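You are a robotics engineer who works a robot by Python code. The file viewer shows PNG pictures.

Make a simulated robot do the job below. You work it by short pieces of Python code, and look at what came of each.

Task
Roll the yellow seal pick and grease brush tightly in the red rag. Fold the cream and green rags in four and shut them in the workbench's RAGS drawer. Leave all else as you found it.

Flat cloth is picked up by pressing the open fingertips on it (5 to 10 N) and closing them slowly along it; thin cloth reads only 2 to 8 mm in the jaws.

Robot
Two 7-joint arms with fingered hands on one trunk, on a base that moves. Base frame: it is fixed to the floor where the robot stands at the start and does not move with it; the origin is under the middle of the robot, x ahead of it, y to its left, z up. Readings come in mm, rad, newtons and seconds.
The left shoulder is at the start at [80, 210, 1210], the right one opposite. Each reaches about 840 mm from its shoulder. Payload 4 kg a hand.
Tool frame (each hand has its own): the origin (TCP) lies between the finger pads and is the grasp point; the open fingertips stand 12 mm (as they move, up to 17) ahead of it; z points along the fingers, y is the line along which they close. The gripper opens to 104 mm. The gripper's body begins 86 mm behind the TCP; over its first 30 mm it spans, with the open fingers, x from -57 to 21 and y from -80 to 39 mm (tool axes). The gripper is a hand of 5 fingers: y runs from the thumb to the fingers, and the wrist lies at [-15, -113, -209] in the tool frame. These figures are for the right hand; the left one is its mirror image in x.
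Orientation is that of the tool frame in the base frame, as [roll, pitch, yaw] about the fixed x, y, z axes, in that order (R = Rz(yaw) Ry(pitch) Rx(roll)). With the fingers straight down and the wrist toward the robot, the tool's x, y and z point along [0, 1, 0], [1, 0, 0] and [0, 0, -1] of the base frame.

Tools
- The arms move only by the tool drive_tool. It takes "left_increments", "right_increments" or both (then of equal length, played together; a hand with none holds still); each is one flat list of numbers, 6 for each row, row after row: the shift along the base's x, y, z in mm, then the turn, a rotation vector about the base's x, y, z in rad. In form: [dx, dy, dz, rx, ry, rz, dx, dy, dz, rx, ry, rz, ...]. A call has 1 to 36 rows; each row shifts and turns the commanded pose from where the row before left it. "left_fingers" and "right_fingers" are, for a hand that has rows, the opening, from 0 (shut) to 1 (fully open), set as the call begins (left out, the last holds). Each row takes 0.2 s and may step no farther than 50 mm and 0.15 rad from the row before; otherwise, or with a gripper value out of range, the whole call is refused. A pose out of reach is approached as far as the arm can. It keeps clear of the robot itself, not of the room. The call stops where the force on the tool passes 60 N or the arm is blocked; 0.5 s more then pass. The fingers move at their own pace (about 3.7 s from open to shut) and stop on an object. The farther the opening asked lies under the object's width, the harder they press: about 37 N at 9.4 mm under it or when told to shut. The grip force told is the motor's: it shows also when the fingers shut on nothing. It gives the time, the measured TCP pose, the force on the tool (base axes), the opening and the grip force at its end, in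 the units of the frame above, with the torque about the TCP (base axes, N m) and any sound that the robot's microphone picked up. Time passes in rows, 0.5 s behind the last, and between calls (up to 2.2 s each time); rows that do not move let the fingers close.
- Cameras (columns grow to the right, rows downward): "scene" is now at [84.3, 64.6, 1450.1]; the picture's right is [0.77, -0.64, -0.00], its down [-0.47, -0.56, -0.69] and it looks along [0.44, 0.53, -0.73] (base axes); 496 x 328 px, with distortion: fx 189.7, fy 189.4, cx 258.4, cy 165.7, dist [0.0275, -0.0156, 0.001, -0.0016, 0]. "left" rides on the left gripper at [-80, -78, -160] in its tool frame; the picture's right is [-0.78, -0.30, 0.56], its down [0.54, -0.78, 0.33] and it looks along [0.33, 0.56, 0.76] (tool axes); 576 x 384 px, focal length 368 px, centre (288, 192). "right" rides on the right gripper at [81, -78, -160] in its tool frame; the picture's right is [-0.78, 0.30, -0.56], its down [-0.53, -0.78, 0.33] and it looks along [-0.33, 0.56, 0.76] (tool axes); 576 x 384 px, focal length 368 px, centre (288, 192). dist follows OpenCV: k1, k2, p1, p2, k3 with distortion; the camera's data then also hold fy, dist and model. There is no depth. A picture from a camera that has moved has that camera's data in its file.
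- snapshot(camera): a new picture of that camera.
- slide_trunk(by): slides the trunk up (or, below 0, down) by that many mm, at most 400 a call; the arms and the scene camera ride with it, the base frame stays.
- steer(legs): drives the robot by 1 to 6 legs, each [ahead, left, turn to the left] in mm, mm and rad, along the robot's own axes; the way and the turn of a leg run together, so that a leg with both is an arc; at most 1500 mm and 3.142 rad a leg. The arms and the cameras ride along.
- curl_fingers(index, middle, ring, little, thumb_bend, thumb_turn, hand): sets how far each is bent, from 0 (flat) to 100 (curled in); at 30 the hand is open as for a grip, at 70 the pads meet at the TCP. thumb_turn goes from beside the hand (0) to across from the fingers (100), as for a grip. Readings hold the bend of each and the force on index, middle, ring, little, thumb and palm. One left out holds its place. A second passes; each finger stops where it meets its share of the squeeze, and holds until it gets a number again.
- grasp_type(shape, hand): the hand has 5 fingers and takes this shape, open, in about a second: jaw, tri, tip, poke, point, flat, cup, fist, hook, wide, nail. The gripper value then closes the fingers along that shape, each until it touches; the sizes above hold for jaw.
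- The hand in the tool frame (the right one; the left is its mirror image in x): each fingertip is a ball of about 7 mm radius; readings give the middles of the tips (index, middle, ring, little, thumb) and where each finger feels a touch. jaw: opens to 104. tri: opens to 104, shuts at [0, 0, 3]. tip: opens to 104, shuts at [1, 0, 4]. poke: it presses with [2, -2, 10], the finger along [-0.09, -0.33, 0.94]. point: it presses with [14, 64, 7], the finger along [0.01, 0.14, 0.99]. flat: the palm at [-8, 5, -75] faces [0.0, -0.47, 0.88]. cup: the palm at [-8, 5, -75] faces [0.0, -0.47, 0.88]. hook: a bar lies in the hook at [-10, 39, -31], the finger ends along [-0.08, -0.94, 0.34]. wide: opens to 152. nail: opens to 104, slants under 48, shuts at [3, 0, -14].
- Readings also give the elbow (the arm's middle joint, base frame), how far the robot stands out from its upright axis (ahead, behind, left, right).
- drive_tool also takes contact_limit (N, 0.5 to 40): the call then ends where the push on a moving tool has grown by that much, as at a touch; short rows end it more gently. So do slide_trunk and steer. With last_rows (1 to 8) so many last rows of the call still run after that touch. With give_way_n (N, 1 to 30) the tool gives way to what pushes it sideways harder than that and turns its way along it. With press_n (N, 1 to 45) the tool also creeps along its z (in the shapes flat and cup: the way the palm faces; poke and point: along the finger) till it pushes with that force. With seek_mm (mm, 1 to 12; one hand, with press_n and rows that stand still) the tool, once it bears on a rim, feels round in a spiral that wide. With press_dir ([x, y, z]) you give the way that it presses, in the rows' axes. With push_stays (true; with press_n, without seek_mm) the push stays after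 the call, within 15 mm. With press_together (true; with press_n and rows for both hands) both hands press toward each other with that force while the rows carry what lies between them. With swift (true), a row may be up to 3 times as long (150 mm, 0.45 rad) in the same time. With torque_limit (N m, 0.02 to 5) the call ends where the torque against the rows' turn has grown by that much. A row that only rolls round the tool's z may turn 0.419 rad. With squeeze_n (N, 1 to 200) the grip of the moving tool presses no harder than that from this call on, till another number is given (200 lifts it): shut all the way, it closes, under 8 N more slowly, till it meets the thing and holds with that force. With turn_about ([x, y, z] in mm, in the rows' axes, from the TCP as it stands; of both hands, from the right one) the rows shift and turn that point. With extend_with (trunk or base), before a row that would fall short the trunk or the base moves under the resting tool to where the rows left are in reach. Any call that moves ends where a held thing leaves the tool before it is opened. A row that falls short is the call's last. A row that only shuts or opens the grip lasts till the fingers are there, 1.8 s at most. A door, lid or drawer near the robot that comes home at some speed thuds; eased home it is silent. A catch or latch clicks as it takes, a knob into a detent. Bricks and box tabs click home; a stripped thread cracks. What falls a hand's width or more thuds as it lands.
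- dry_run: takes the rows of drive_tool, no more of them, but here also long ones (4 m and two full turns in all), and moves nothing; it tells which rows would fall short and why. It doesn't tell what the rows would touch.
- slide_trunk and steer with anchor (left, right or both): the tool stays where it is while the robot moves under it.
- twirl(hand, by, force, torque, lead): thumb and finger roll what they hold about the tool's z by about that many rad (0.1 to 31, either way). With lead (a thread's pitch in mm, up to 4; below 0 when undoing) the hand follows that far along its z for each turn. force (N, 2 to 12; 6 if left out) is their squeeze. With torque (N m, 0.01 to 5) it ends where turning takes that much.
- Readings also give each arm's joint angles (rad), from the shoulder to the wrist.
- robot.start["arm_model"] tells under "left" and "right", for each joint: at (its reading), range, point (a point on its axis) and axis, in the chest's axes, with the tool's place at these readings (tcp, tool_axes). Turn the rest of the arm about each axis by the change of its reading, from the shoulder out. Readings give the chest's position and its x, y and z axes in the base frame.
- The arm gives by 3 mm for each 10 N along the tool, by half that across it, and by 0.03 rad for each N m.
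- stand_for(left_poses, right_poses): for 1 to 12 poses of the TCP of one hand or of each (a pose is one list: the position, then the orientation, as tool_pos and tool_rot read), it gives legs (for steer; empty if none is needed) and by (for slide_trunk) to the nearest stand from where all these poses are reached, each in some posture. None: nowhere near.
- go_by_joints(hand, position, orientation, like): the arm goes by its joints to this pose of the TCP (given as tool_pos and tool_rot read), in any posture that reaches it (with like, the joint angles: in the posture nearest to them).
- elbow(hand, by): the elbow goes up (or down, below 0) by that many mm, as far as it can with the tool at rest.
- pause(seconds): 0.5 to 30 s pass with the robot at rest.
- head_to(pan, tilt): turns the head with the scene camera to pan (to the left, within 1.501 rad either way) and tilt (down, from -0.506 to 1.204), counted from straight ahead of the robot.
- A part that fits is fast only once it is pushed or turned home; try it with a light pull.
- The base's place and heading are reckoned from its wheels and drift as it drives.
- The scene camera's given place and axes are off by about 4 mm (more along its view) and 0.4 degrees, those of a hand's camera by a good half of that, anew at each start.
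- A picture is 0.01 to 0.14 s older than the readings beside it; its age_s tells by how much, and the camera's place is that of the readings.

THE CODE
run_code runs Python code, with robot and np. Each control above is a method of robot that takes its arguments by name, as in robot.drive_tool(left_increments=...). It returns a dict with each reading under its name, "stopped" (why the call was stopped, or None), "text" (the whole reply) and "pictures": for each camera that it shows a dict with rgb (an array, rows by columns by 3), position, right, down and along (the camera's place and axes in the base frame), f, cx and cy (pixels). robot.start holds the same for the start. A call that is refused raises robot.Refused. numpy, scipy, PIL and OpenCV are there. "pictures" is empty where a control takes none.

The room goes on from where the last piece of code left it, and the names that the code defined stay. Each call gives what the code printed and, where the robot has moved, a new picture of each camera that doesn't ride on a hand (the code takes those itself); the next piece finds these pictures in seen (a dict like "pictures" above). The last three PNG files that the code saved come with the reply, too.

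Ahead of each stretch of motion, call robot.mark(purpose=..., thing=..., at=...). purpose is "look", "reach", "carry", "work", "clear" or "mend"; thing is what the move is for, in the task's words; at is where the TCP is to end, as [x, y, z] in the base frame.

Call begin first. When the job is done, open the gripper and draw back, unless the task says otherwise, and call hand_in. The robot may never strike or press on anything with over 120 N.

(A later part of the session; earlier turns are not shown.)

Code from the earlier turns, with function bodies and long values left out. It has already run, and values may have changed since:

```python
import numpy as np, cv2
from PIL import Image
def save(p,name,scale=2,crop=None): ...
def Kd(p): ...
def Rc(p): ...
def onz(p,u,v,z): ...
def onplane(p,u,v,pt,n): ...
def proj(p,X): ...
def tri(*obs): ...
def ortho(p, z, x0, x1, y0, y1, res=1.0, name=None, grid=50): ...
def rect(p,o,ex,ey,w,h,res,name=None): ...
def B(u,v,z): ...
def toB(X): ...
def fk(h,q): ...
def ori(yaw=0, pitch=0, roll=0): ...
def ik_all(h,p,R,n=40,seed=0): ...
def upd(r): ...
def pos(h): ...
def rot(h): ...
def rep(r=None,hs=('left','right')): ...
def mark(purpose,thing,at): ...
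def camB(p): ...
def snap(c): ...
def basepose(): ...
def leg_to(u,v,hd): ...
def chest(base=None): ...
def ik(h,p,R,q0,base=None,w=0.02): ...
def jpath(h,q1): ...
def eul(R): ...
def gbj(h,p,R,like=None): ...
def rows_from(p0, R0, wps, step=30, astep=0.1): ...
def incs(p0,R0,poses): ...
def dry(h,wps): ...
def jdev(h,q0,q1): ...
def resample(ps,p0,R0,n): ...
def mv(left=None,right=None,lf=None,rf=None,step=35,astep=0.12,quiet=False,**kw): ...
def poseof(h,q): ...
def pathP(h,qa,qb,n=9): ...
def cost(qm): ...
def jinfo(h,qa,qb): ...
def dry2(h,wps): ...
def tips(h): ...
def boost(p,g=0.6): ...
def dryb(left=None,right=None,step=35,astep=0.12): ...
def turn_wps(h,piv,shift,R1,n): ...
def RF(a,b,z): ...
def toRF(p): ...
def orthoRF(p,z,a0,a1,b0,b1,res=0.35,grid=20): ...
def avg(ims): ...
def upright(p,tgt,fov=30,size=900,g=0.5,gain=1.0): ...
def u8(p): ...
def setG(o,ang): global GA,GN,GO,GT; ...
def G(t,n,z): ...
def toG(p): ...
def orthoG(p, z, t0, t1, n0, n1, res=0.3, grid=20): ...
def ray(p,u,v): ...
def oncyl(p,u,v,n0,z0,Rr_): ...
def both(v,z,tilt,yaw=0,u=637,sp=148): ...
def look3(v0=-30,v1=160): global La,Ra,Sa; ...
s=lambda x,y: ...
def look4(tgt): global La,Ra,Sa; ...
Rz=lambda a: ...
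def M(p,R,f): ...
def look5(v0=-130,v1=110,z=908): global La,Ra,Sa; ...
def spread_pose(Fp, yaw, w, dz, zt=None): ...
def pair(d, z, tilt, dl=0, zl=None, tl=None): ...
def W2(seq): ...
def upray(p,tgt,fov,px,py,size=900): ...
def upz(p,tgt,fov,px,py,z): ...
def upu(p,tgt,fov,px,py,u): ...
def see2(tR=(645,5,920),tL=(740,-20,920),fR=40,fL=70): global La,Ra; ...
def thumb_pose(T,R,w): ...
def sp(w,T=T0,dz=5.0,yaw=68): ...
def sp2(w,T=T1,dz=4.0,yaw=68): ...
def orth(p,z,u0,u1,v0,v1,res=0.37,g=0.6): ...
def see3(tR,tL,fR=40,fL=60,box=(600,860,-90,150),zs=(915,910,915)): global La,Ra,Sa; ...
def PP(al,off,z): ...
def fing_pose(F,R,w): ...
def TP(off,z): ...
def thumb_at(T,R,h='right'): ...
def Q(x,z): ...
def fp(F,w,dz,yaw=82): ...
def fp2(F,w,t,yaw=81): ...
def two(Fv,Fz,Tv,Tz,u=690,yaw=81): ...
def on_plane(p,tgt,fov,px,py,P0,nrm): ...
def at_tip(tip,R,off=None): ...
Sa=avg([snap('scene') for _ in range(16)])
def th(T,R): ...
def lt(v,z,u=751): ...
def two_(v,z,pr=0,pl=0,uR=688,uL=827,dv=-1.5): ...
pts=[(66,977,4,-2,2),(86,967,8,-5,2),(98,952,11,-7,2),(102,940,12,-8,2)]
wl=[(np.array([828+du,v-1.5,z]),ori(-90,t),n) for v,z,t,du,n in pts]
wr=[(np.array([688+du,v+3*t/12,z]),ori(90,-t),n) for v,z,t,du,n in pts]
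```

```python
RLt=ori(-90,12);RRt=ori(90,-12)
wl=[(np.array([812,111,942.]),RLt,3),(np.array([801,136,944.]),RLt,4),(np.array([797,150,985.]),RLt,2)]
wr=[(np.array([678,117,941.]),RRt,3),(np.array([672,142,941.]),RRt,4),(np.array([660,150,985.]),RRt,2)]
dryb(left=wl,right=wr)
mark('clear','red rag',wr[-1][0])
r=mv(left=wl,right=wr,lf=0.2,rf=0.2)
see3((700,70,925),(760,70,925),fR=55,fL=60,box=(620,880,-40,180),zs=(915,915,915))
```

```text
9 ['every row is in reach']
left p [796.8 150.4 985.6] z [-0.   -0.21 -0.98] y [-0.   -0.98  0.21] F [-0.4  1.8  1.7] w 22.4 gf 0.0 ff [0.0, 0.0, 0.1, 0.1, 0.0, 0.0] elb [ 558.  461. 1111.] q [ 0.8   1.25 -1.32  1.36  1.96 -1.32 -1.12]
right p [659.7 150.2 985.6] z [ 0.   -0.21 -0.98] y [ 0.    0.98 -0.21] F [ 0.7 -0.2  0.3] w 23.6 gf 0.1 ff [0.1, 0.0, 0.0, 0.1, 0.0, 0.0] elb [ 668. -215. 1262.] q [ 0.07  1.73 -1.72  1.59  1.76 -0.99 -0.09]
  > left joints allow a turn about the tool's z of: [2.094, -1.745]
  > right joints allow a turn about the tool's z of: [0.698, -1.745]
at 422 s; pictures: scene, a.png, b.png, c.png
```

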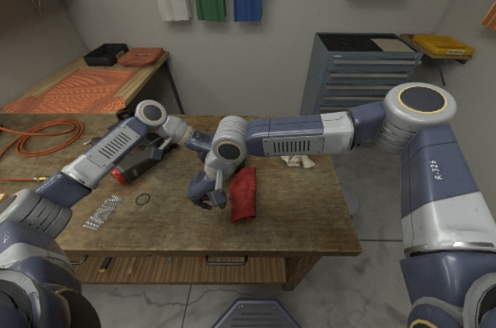

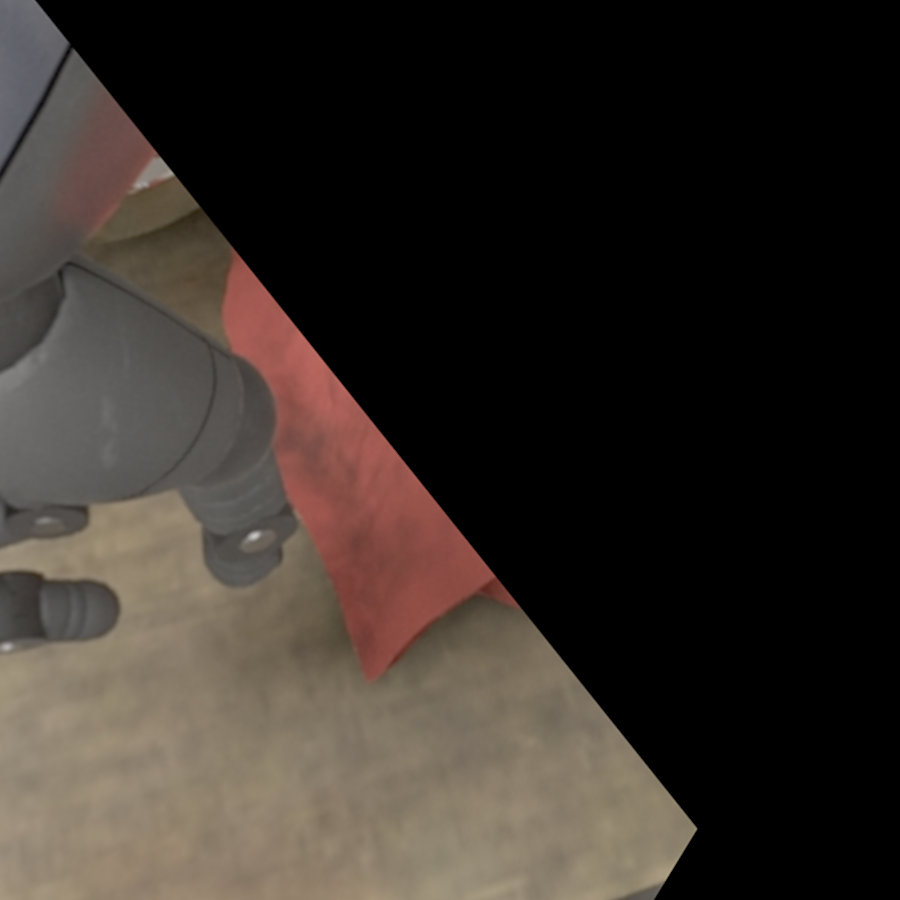

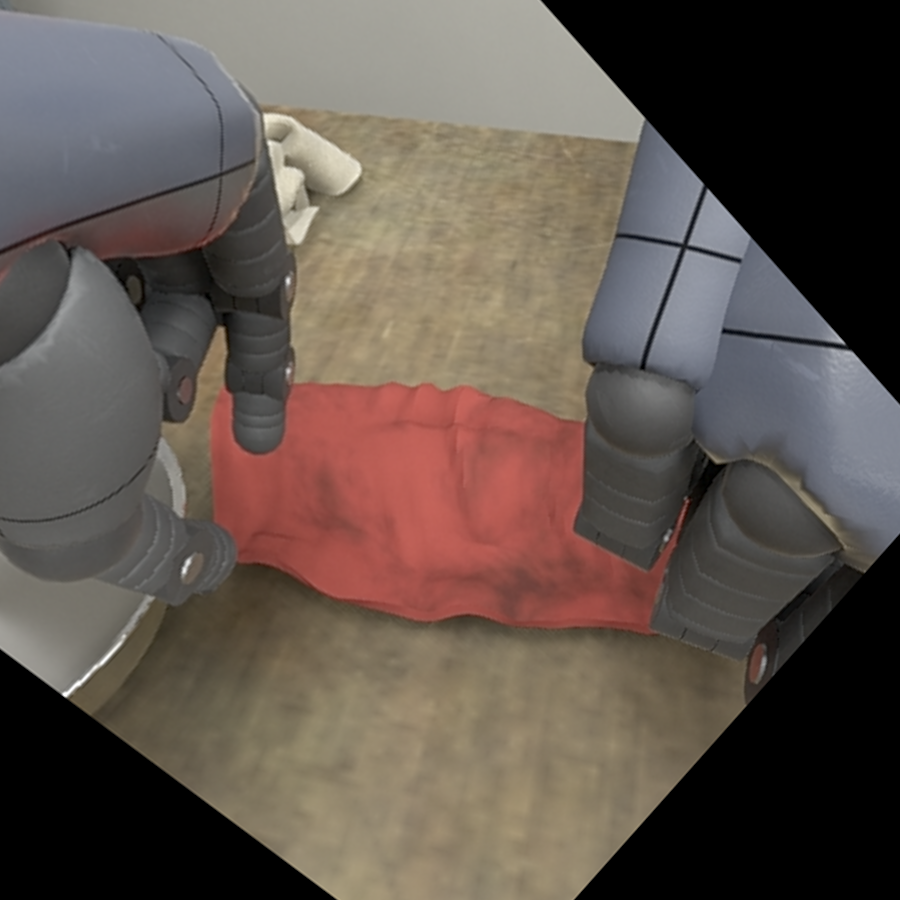

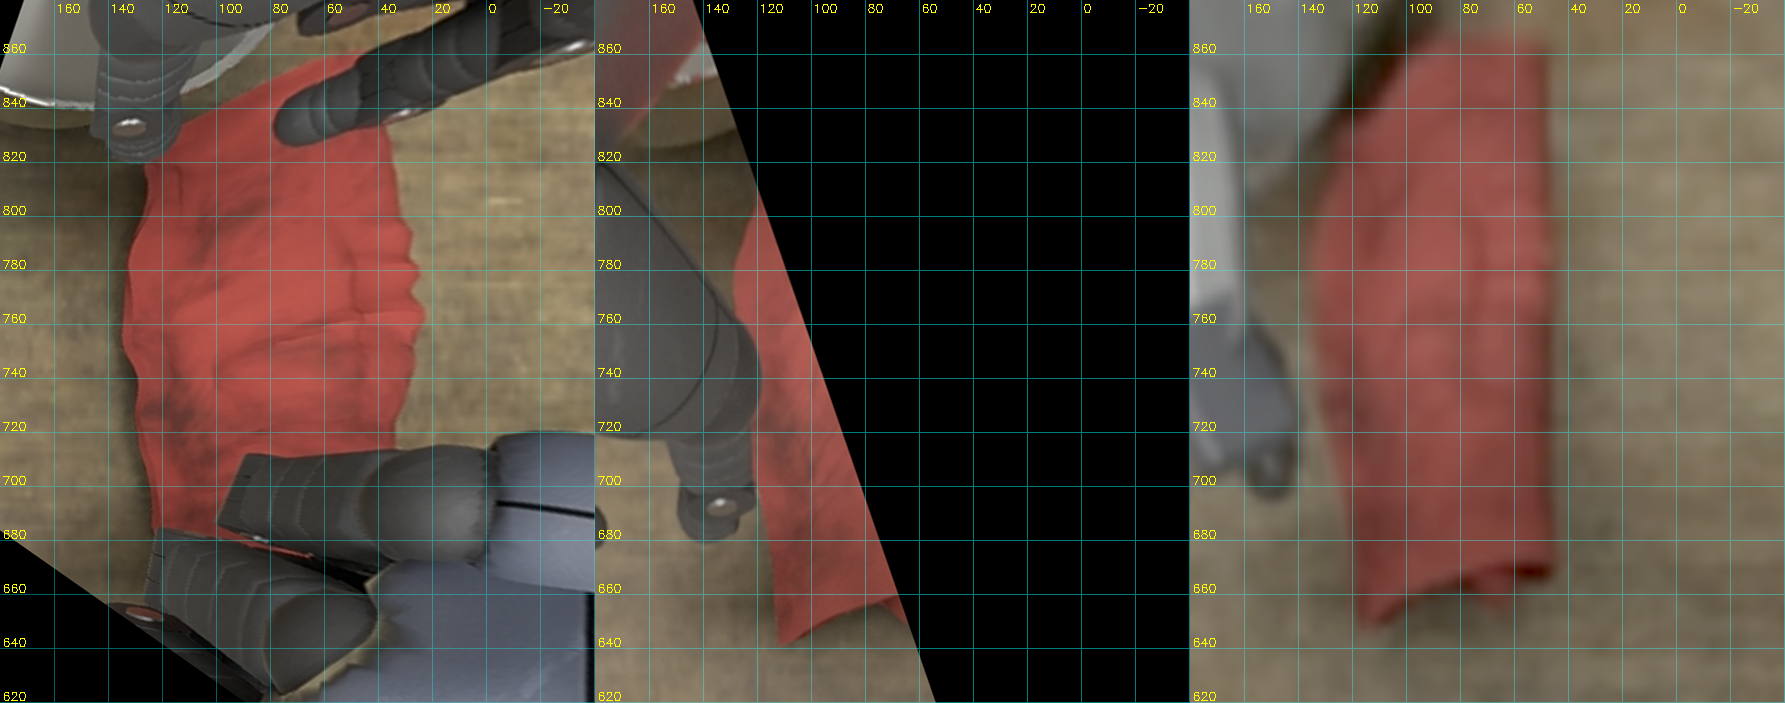

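```python
def hands(v,z,t,uR=708,uL=818,dv=-2):
    # t>0: wrists to the left
    return (np.array([uL,v+dv,z]),ori(-90,t)),(np.array([uR,v,z]),ori(90,-t))
def both(pts,**k):
    return [hands(v,z,t,**k)[0]+(n,) for v,z,t,n in pts],[hands(v,z,t,**k)[1]+(n,) for v,z,t,n in pts]
pts=[(75,975,-15,6),(70,925,-15,3),(63,919,-15,2),(50,955,-5,2),(-80,960,38,8),(-45,925,18,4)]
for uR,uL in ((708,818),(700,820),(695,825)):
    wl,wr=both(pts,uR=uR,uL=uL); dryb(left=wl,right=wr)
```

```text
25 ['every row is in reach']
25 ['every row is in reach']
25 ['every row is in reach']
at 422 s; pictures: scene
```

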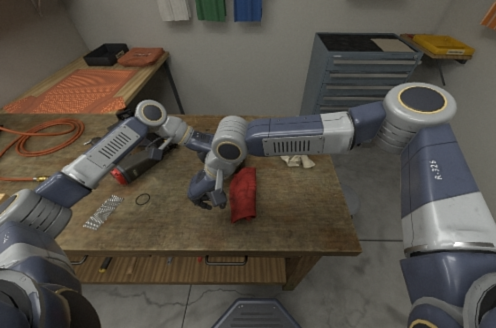

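```python
mark('reach','red rag roll',(708,70,925))
upd(robot.grasp_type(shape='jaw',hand='left'));upd(robot.grasp_type(shape='jaw',hand='right'))
wl,wr=both([(76,972,-15,6),(71,935,-15,3),(70,925.5,-15,2)])
r=mv(left=wl,right=wr,lf=0.62,rf=0.62,contact_limit=9)
print(tips('left'),tips('right'))
see3((700,60,920),(790,80,920),fR=55,fL=60,box=(620,880,-40,180),zs=(915,915,915))
```

```text
left p [818.   67.4 925.5] z [-0.    0.26 -0.97] y [ 0.   -0.97 -0.26] F [ 1.8  2.5 -0.1] w 65.4 gf 0.1 ff [0.1, 0.1, 0.1, 0.1, 0.0, 0.0] elb [ 647.  362. 1165.] q [ 0.34  1.42 -1.54  1.19  1.68 -1.25 -0.76]
right p [708.5  69.8 925.3] z [-0.    0.27 -0.96] y [0.   0.96 0.27] F [-0.5 -1.   1.3] w 64.8 gf 0.1 ff [0.0, 0.0, 0.0, 0.1, 0.0, 0.0] elb [ 588. -365. 1117.] q [ 0.65  1.25 -1.7   1.67  1.85 -0.74 -0.82]
  > left joints allow a turn about the tool's z of: [1.222, -1.571]
  > right joints allow a turn about the tool's z of: [0.175, -1.396]
[[811.575  30.834 911.22 ]
 [829.276  30.904 911.579]
 [845.292  29.182 914.365]
 [860.852  23.297 925.772]
 [818.509 108.093 933.24 ]] [[701.992 108.264 930.935]
 [719.793 109.192 930.832]
 [736.706 108.381 935.541]
 [749.328 101.854 945.224]
 [709.15   32.093 911.817]]
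at 430 s; pictures: scene, a.png, b.png, c.png
```

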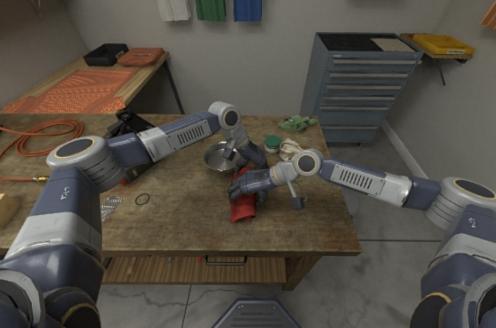

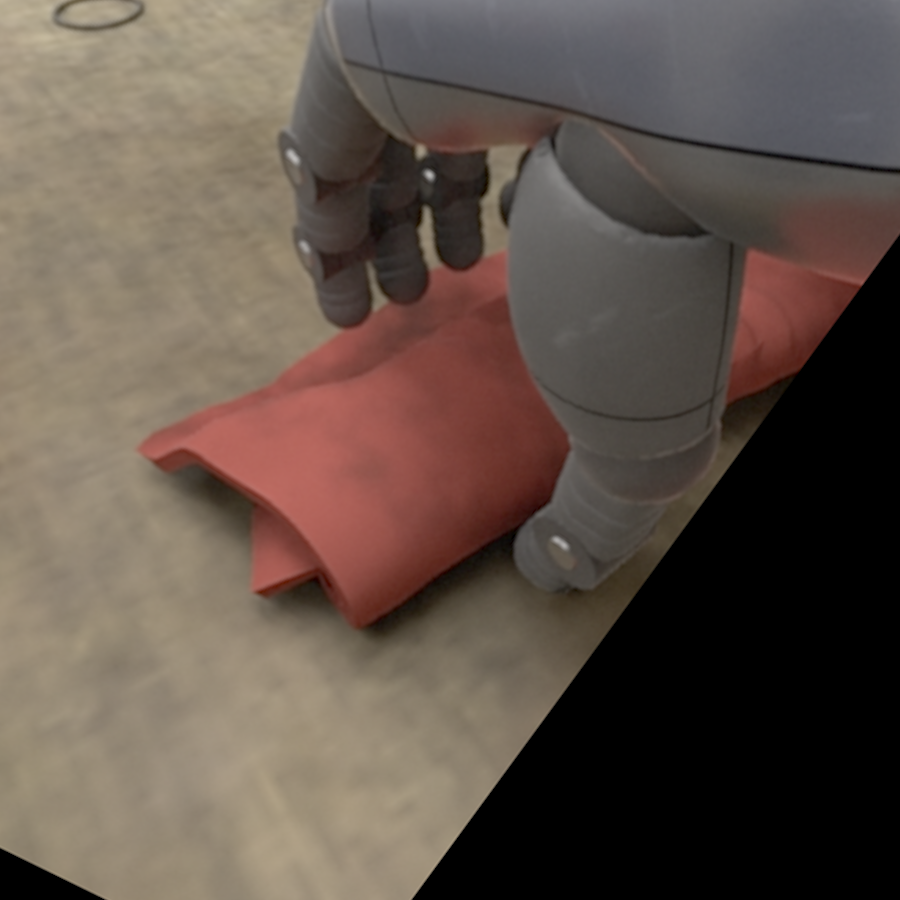

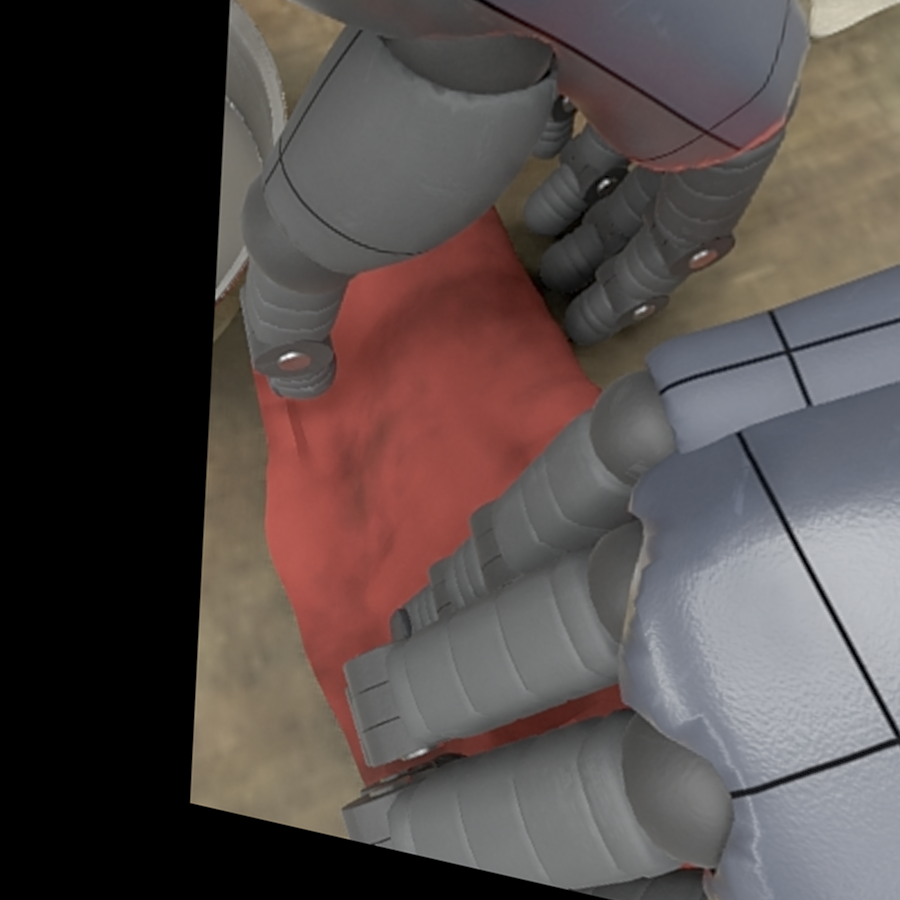

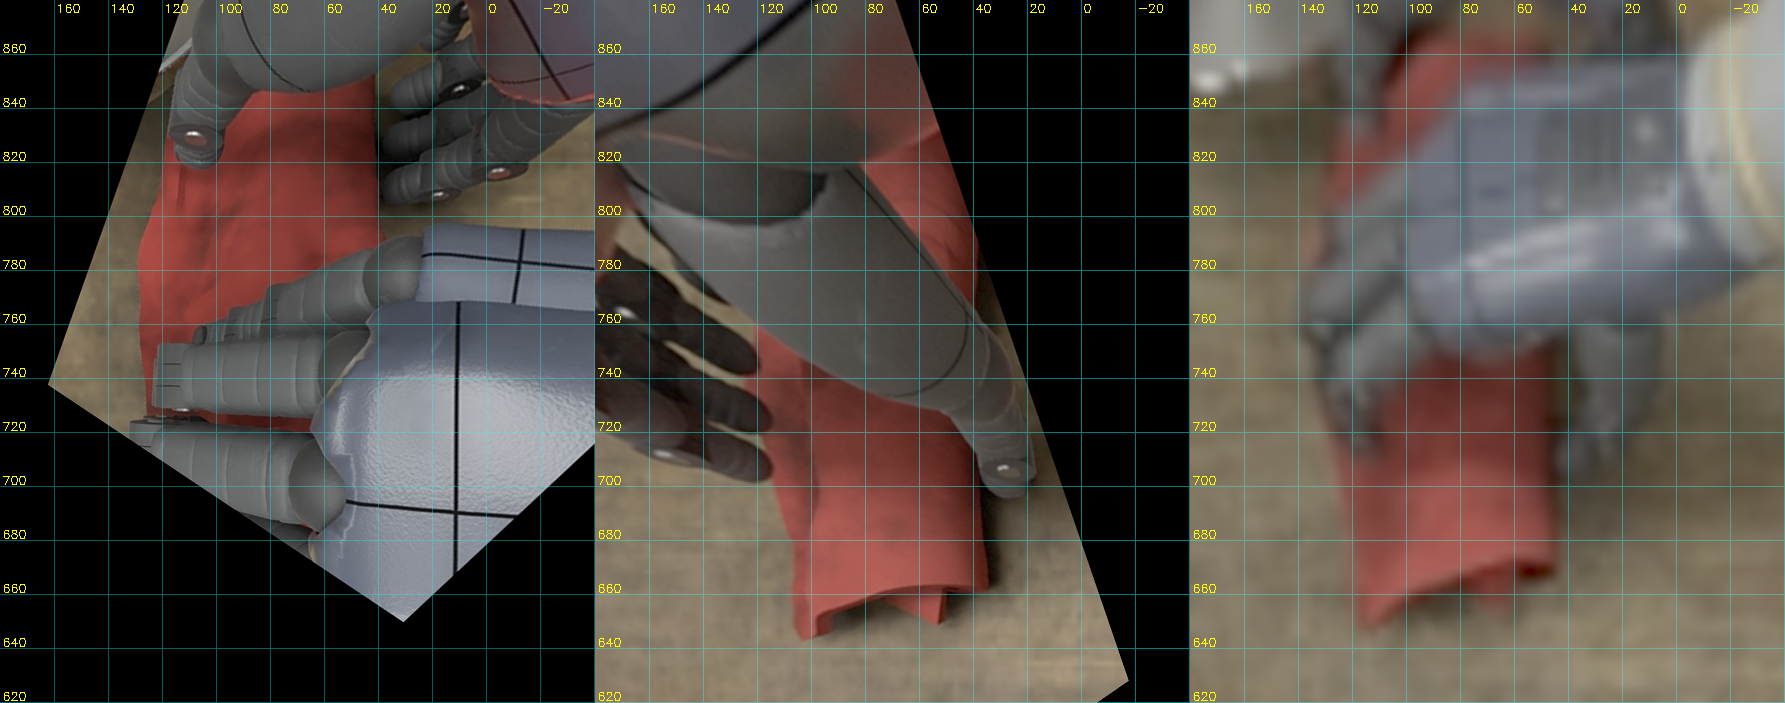

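```python
wl,wr=both([(64.5,919.5,-14,7),(64,916.8,-6,3),(64,916.8,-6,1)])
mark('work','red rag roll',wr[-1][0])
r=mv(left=wl,right=wr,lf=0.26,rf=0.26,squeeze_n=5)
print(tips('left'),tips('right'))
see3((700,60,920),(790,80,920),fR=55,fL=60,box=(620,880,-40,180),zs=(910,915,915))
```

```text
left p [817.9  63.1 917.3] z [ 0.    0.11 -0.99] y [-0.   -0.99 -0.11] F [1.4 1.5 0.9] w 20.0 gf 0.9 ff [0.0, 0.0, 0.0, 0.0, 0.1, 0.0] elb [ 633.  379. 1142.] q [ 0.41  1.35 -1.51  1.21  1.74 -1.17 -0.86]
right p [707.5  66.2 919.2] z [ 0.01  0.1  -0.99] y [0.   0.99 0.1 ] F [-0.5 -0.3  7. ] w 25.0 gf 1.0 ff [0.0, 0.0, 0.1, 0.0, 0.0, 0.0] elb [ 613. -348. 1153.] q [ 0.56  1.37 -1.73  1.67  1.76 -0.77 -0.62]
  > left joints allow a turn about the tool's z of: [1.396, -1.571]
  > right joints allow a turn about the tool's z of: [0.175, -1.396]
[[812.399  48.111 911.91 ]
 [828.898  47.586 911.905]
 [844.895  52.952 915.967]
 [860.753  48.619 927.714]
 [817.845  83.201 916.594]] [[701.723  83.856 916.689]
 [718.818  85.842 917.824]
 [735.697  81.475 920.1  ]
 [750.71   79.577 932.375]
 [707.398  44.409 914.097]]
at 432 s; pictures: scene, a.png, b.png, c.png
```

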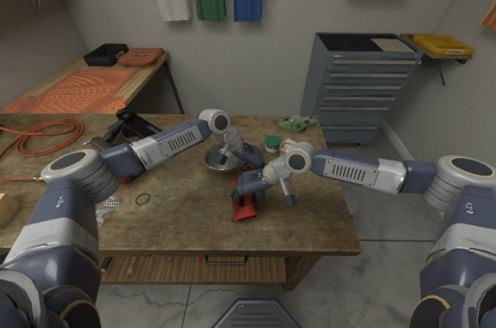

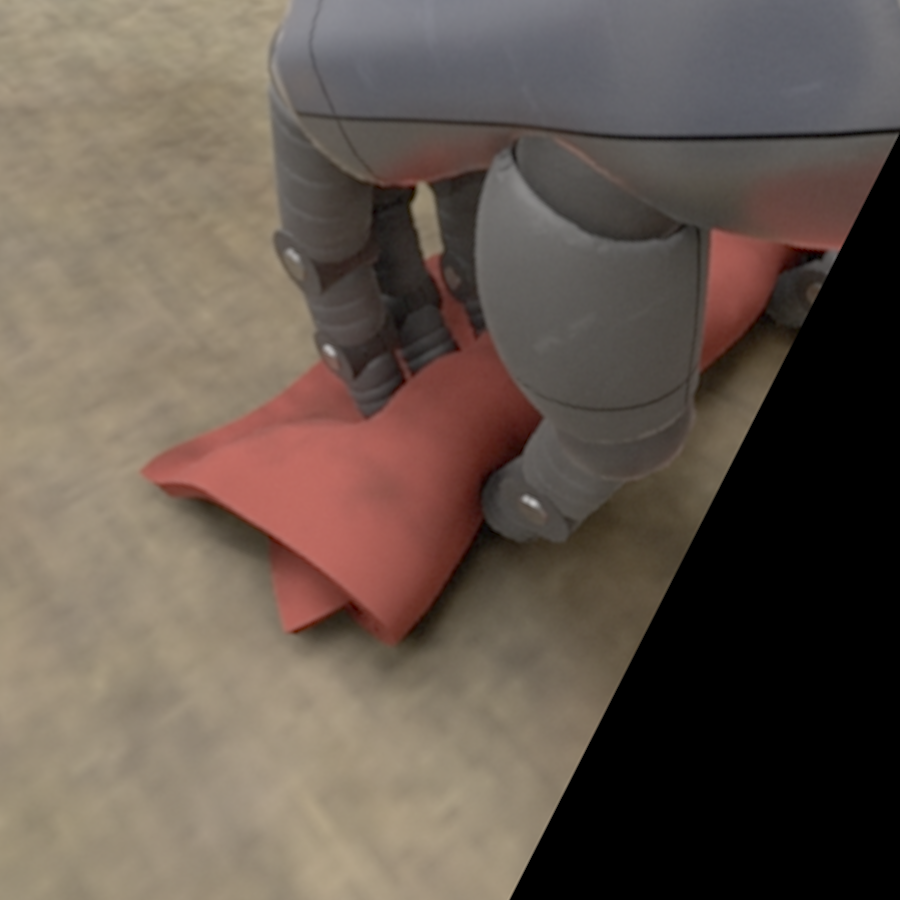

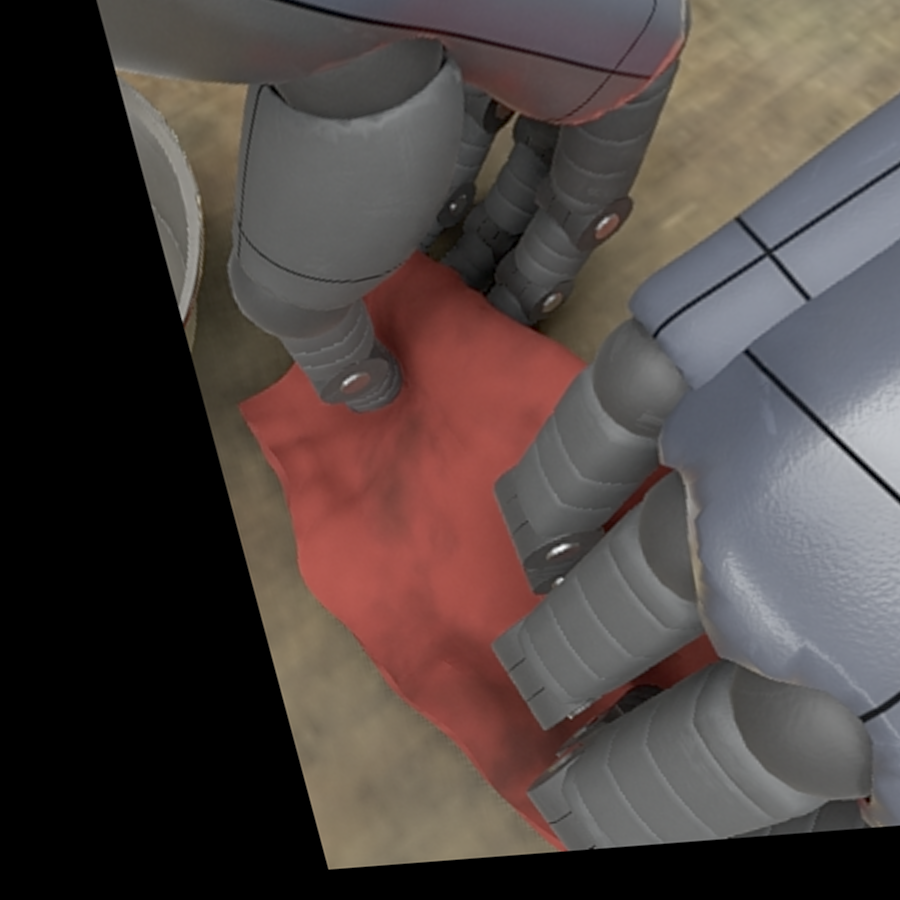

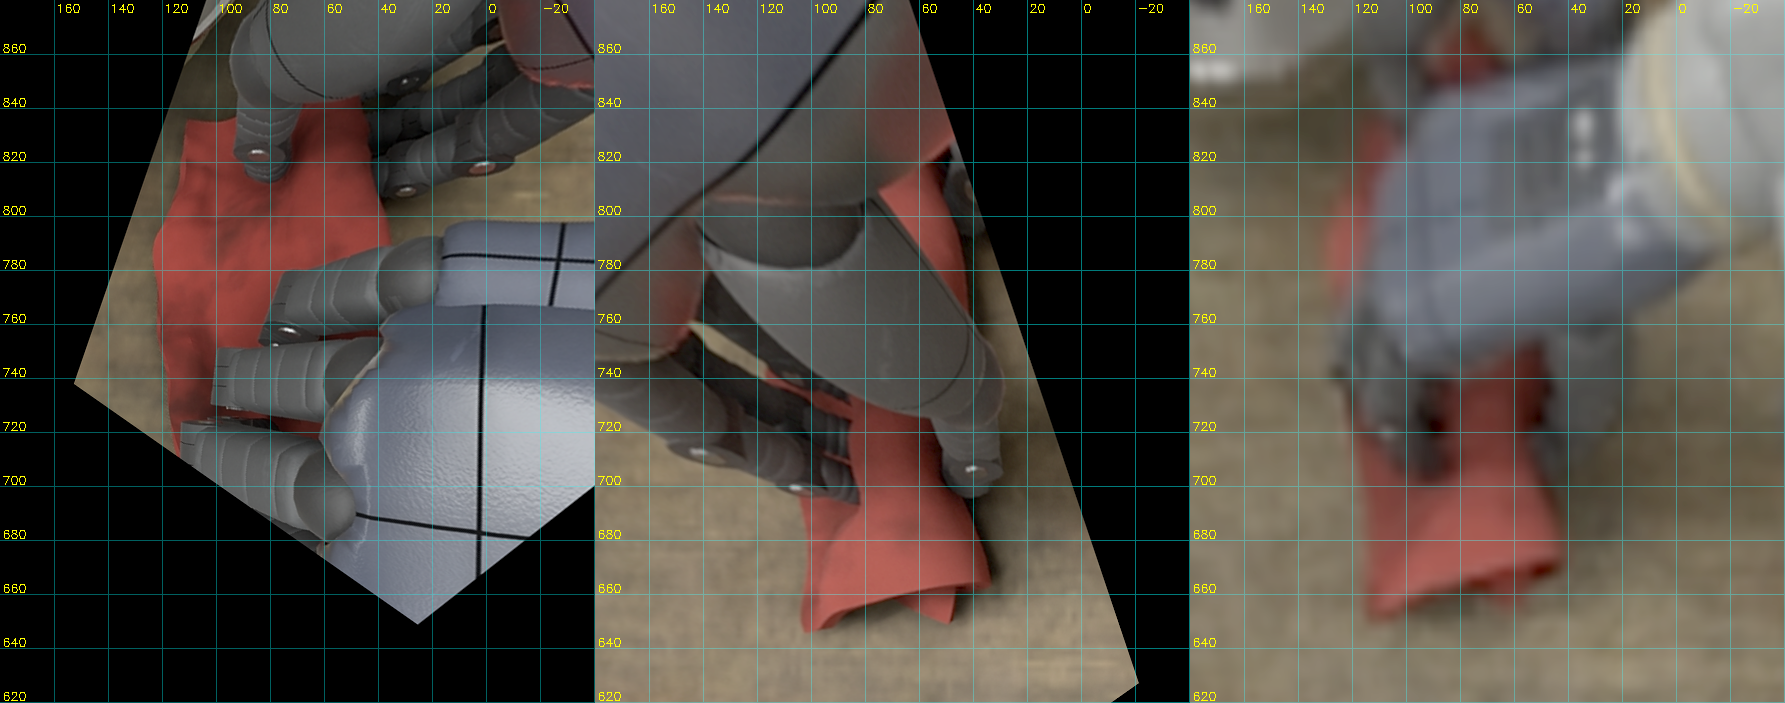

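```python
wl,wr=both([(64,927,-5,3),(55,955,0,4),(55,955,0,1)])
mark('carry','red rag roll',wr[-1][0])
r=mv(left=wl,right=wr)
print(tips('left'),tips('right'))
see3((700,60,940),(790,70,935),fR=55,fL=60,box=(620,880,-40,180),zs=(935,945,945))
```

```text
STOPPED stopped in row 8 (right hand): the held thing left the tool; the commanded pose is now the measured one
left p [818.9  53.2 953.7] z [-0. -0. -1.] y [-0. -1.  0.] F [0.  0.9 1.1] w 15.6 gf 0.2 ff [0.1, 0.0, 0.1, 0.0, 0.0, 0.0] elb [ 628.  388. 1141.] q [ 0.44  1.34 -1.42  1.23  1.79 -1.2  -0.89]
right p [707.9  53.1 952.6] z [-0. -0. -1.] y [-0.  1. -0.] F [ 0.8  0.7 -2.2] w 26.4 gf 0.1 ff [0.1, 0.1, 0.0, 0.1, 0.0, 0.0] elb [ 623. -343. 1194.] q [ 0.52  1.51 -1.69  1.69  1.8  -0.88 -0.53]
  > left joints allow a turn about the tool's z of: [1.396, -1.745]
  > right joints allow a turn about the tool's z of: [3.142, -1.396]
  > stopped in row 8 (right hand): the held thing left the tool; the commanded pose is now the measured one
[[813.052  39.578 949.733]
 [829.751  38.95  949.601]
 [845.766  43.729 953.361]
 [860.987  41.922 965.434]
 [818.606  69.871 950.874]] [[701.804  74.59  948.441]
 [718.406  74.071 948.293]
 [736.421  73.976 952.94 ]
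 [749.456  74.284 965.1  ]
 [708.115  32.326 949.874]]
at 434 s; pictures: scene, a.png, b.png, c.png
```

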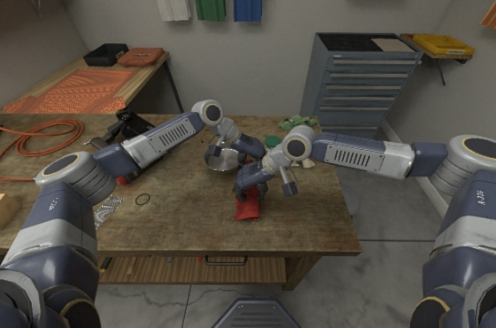

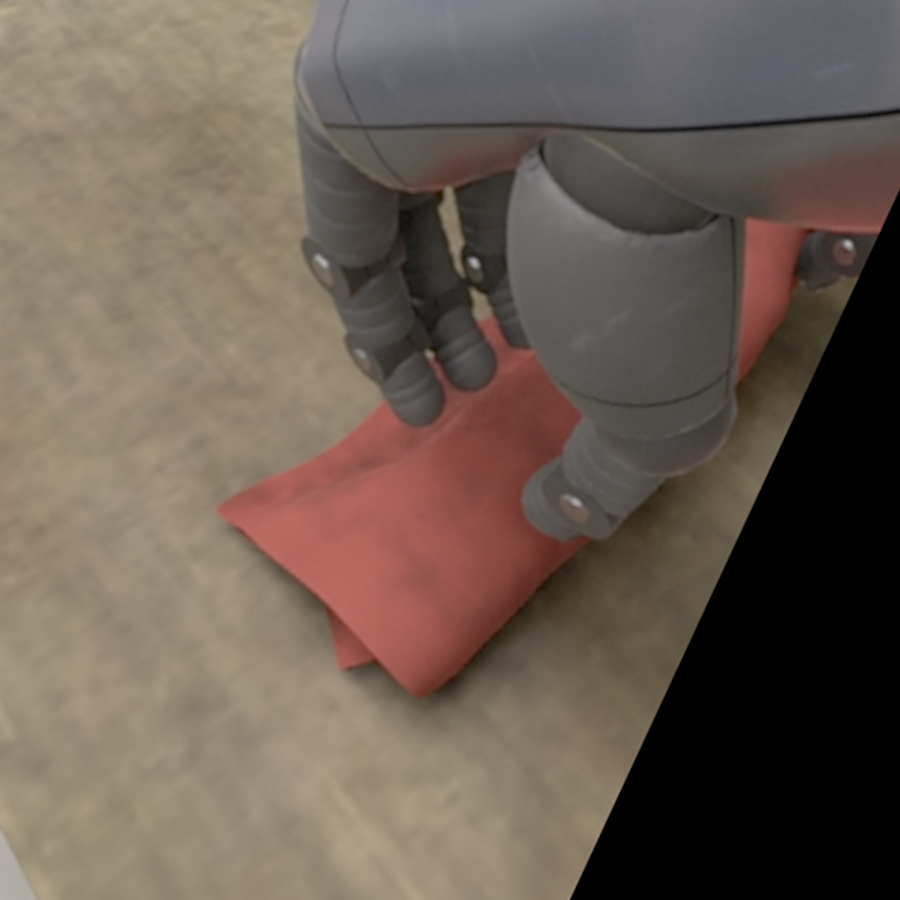

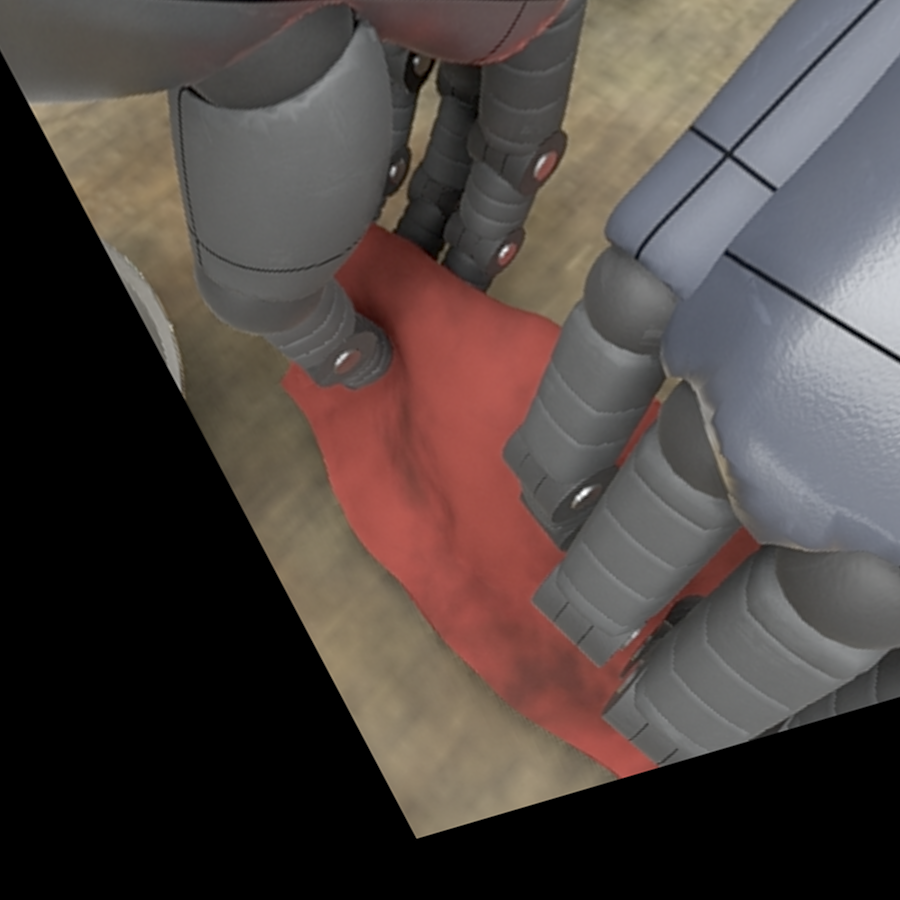

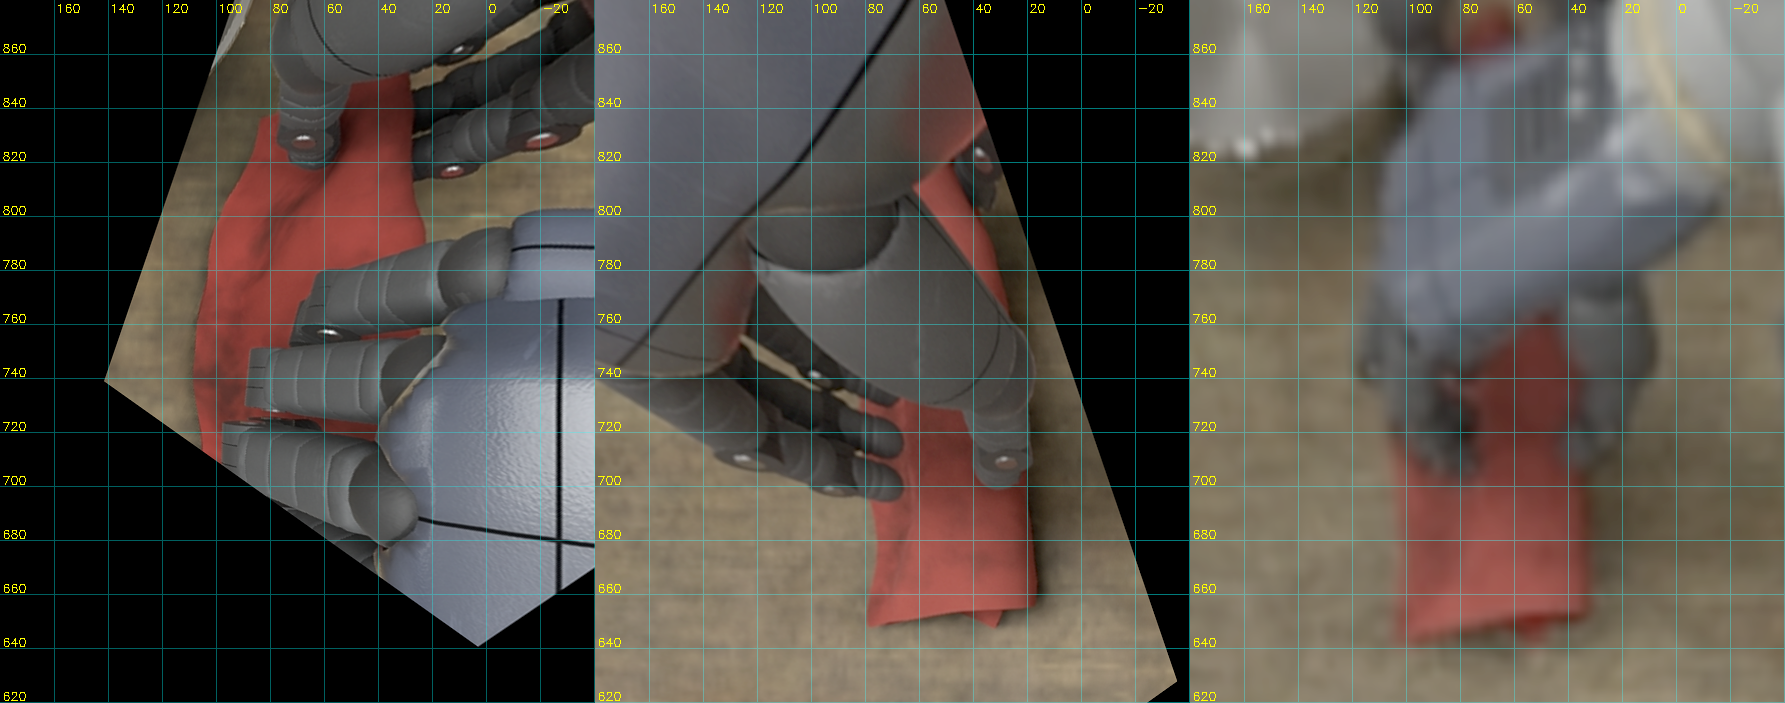

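```python
RRe=ori(90,0)
mark('mend','red rag roll',(714,58,922))
r=mv(right=[(np.array([712,60,953.]),RRe,5),(np.array([714,62,923.]),RRe,4)],rf=0.64,contact_limit=8)
print(tips('right'))
see3((700,60,920),(770,70,925),fR=55,fL=60,box=(620,880,-40,180),zs=(915,915,915))
```

```text
right p [713.6  61.8 923.1] z [-0. -0. -1.] y [-0.  1. -0.] F [0.4 0.4 2. ] w 65.6 gf 0.0 ff [0.1, 0.1, 0.0, 0.0, 0.1, 0.1] elb [ 628. -332. 1174.] q [ 0.49  1.44 -1.72  1.63  1.75 -0.85 -0.55]
  > right joints allow a turn about the tool's z of: [3.142, -1.047]
[[708.016 101.398 919.674]
 [724.316 101.562 919.925]
 [741.627 101.443 923.573]
 [756.153 104.444 935.819]
 [713.93   21.022 920.246]]
at 437 s; pictures: scene, a.png, b.png, c.png
```

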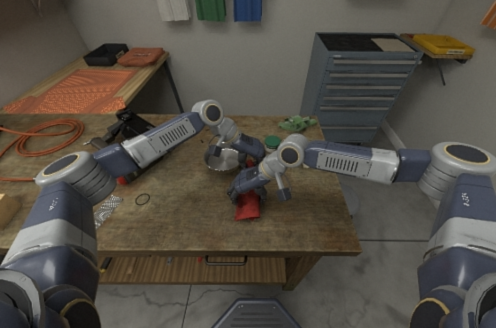

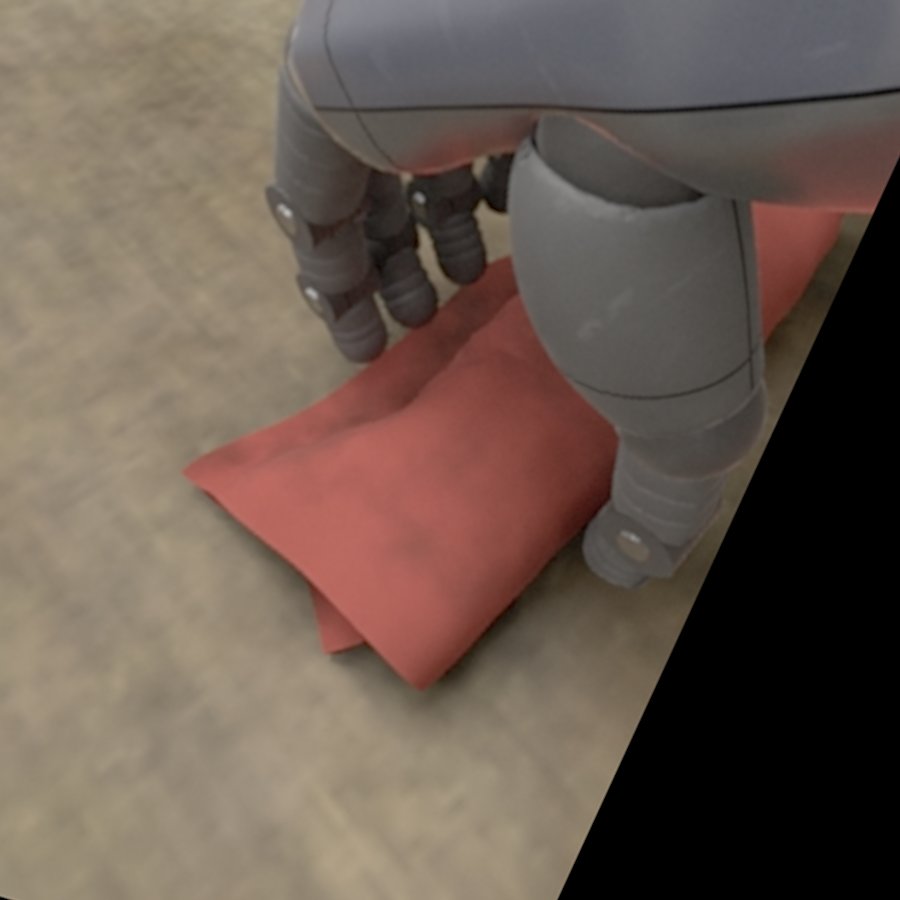

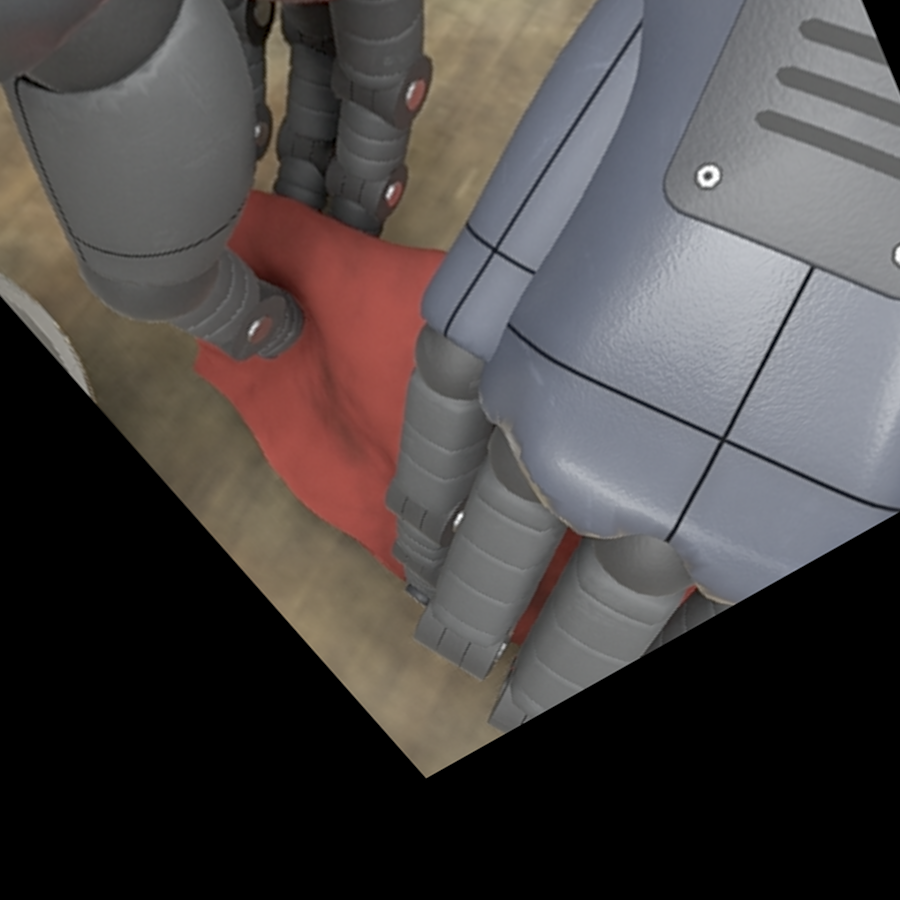

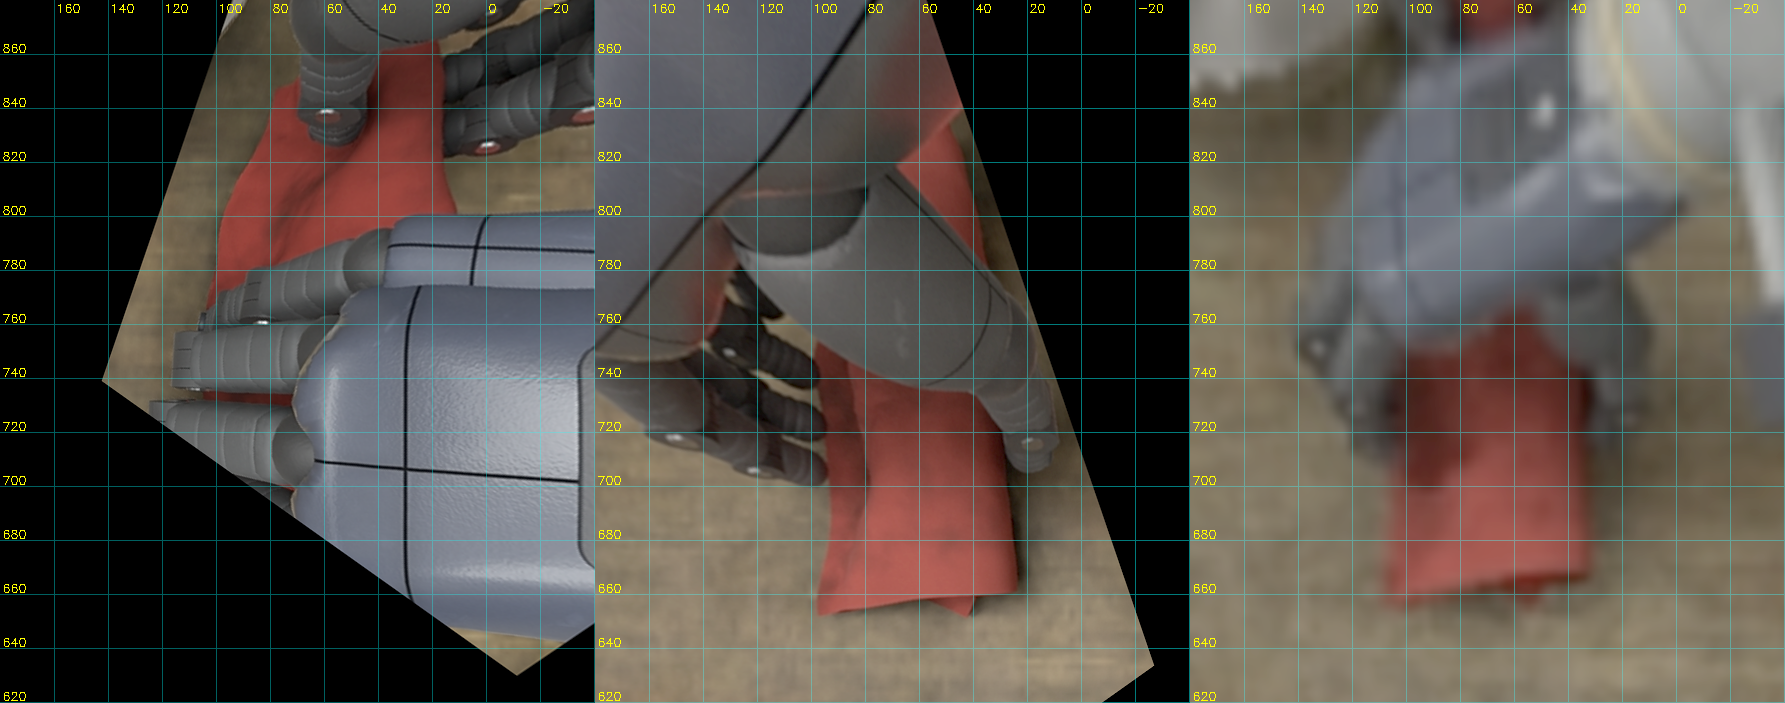

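```python
mark('mend','red rag roll',(714,54,920))
r=mv(right=[(np.array([714,60,919.5]),RRe,2),(np.array([714,54,920.]),RRe,6),(None,None,2)],rf=0.17,squeeze_n=5)
print(tips('right'))
see3((700,60,920),(770,70,925),fR=55,fL=60,box=(620,880,-40,180),zs=(915,915,915))
```

```text
right p [714.7  54.8 921. ] z [ 0.01  0.01 -1.  ] y [0.   1.   0.01] F [0.8 2.6 3. ] w 15.6 gf 1.2 ff [0.0, 0.0, 0.0, 0.0, 0.0, 0.0] elb [ 624. -339. 1175.] q [ 0.52  1.44 -1.74  1.65  1.75 -0.83 -0.56]
  > right joints allow a turn about the tool's z of: [3.142, -1.047]
[[708.529  70.916 918.059]
 [725.431  69.471 916.736]
 [743.302  65.796 920.305]
 [756.437  65.383 933.169]
 [715.225  36.198 917.299]]
at 439 s; pictures: scene, a.png, b.png, c.png
```

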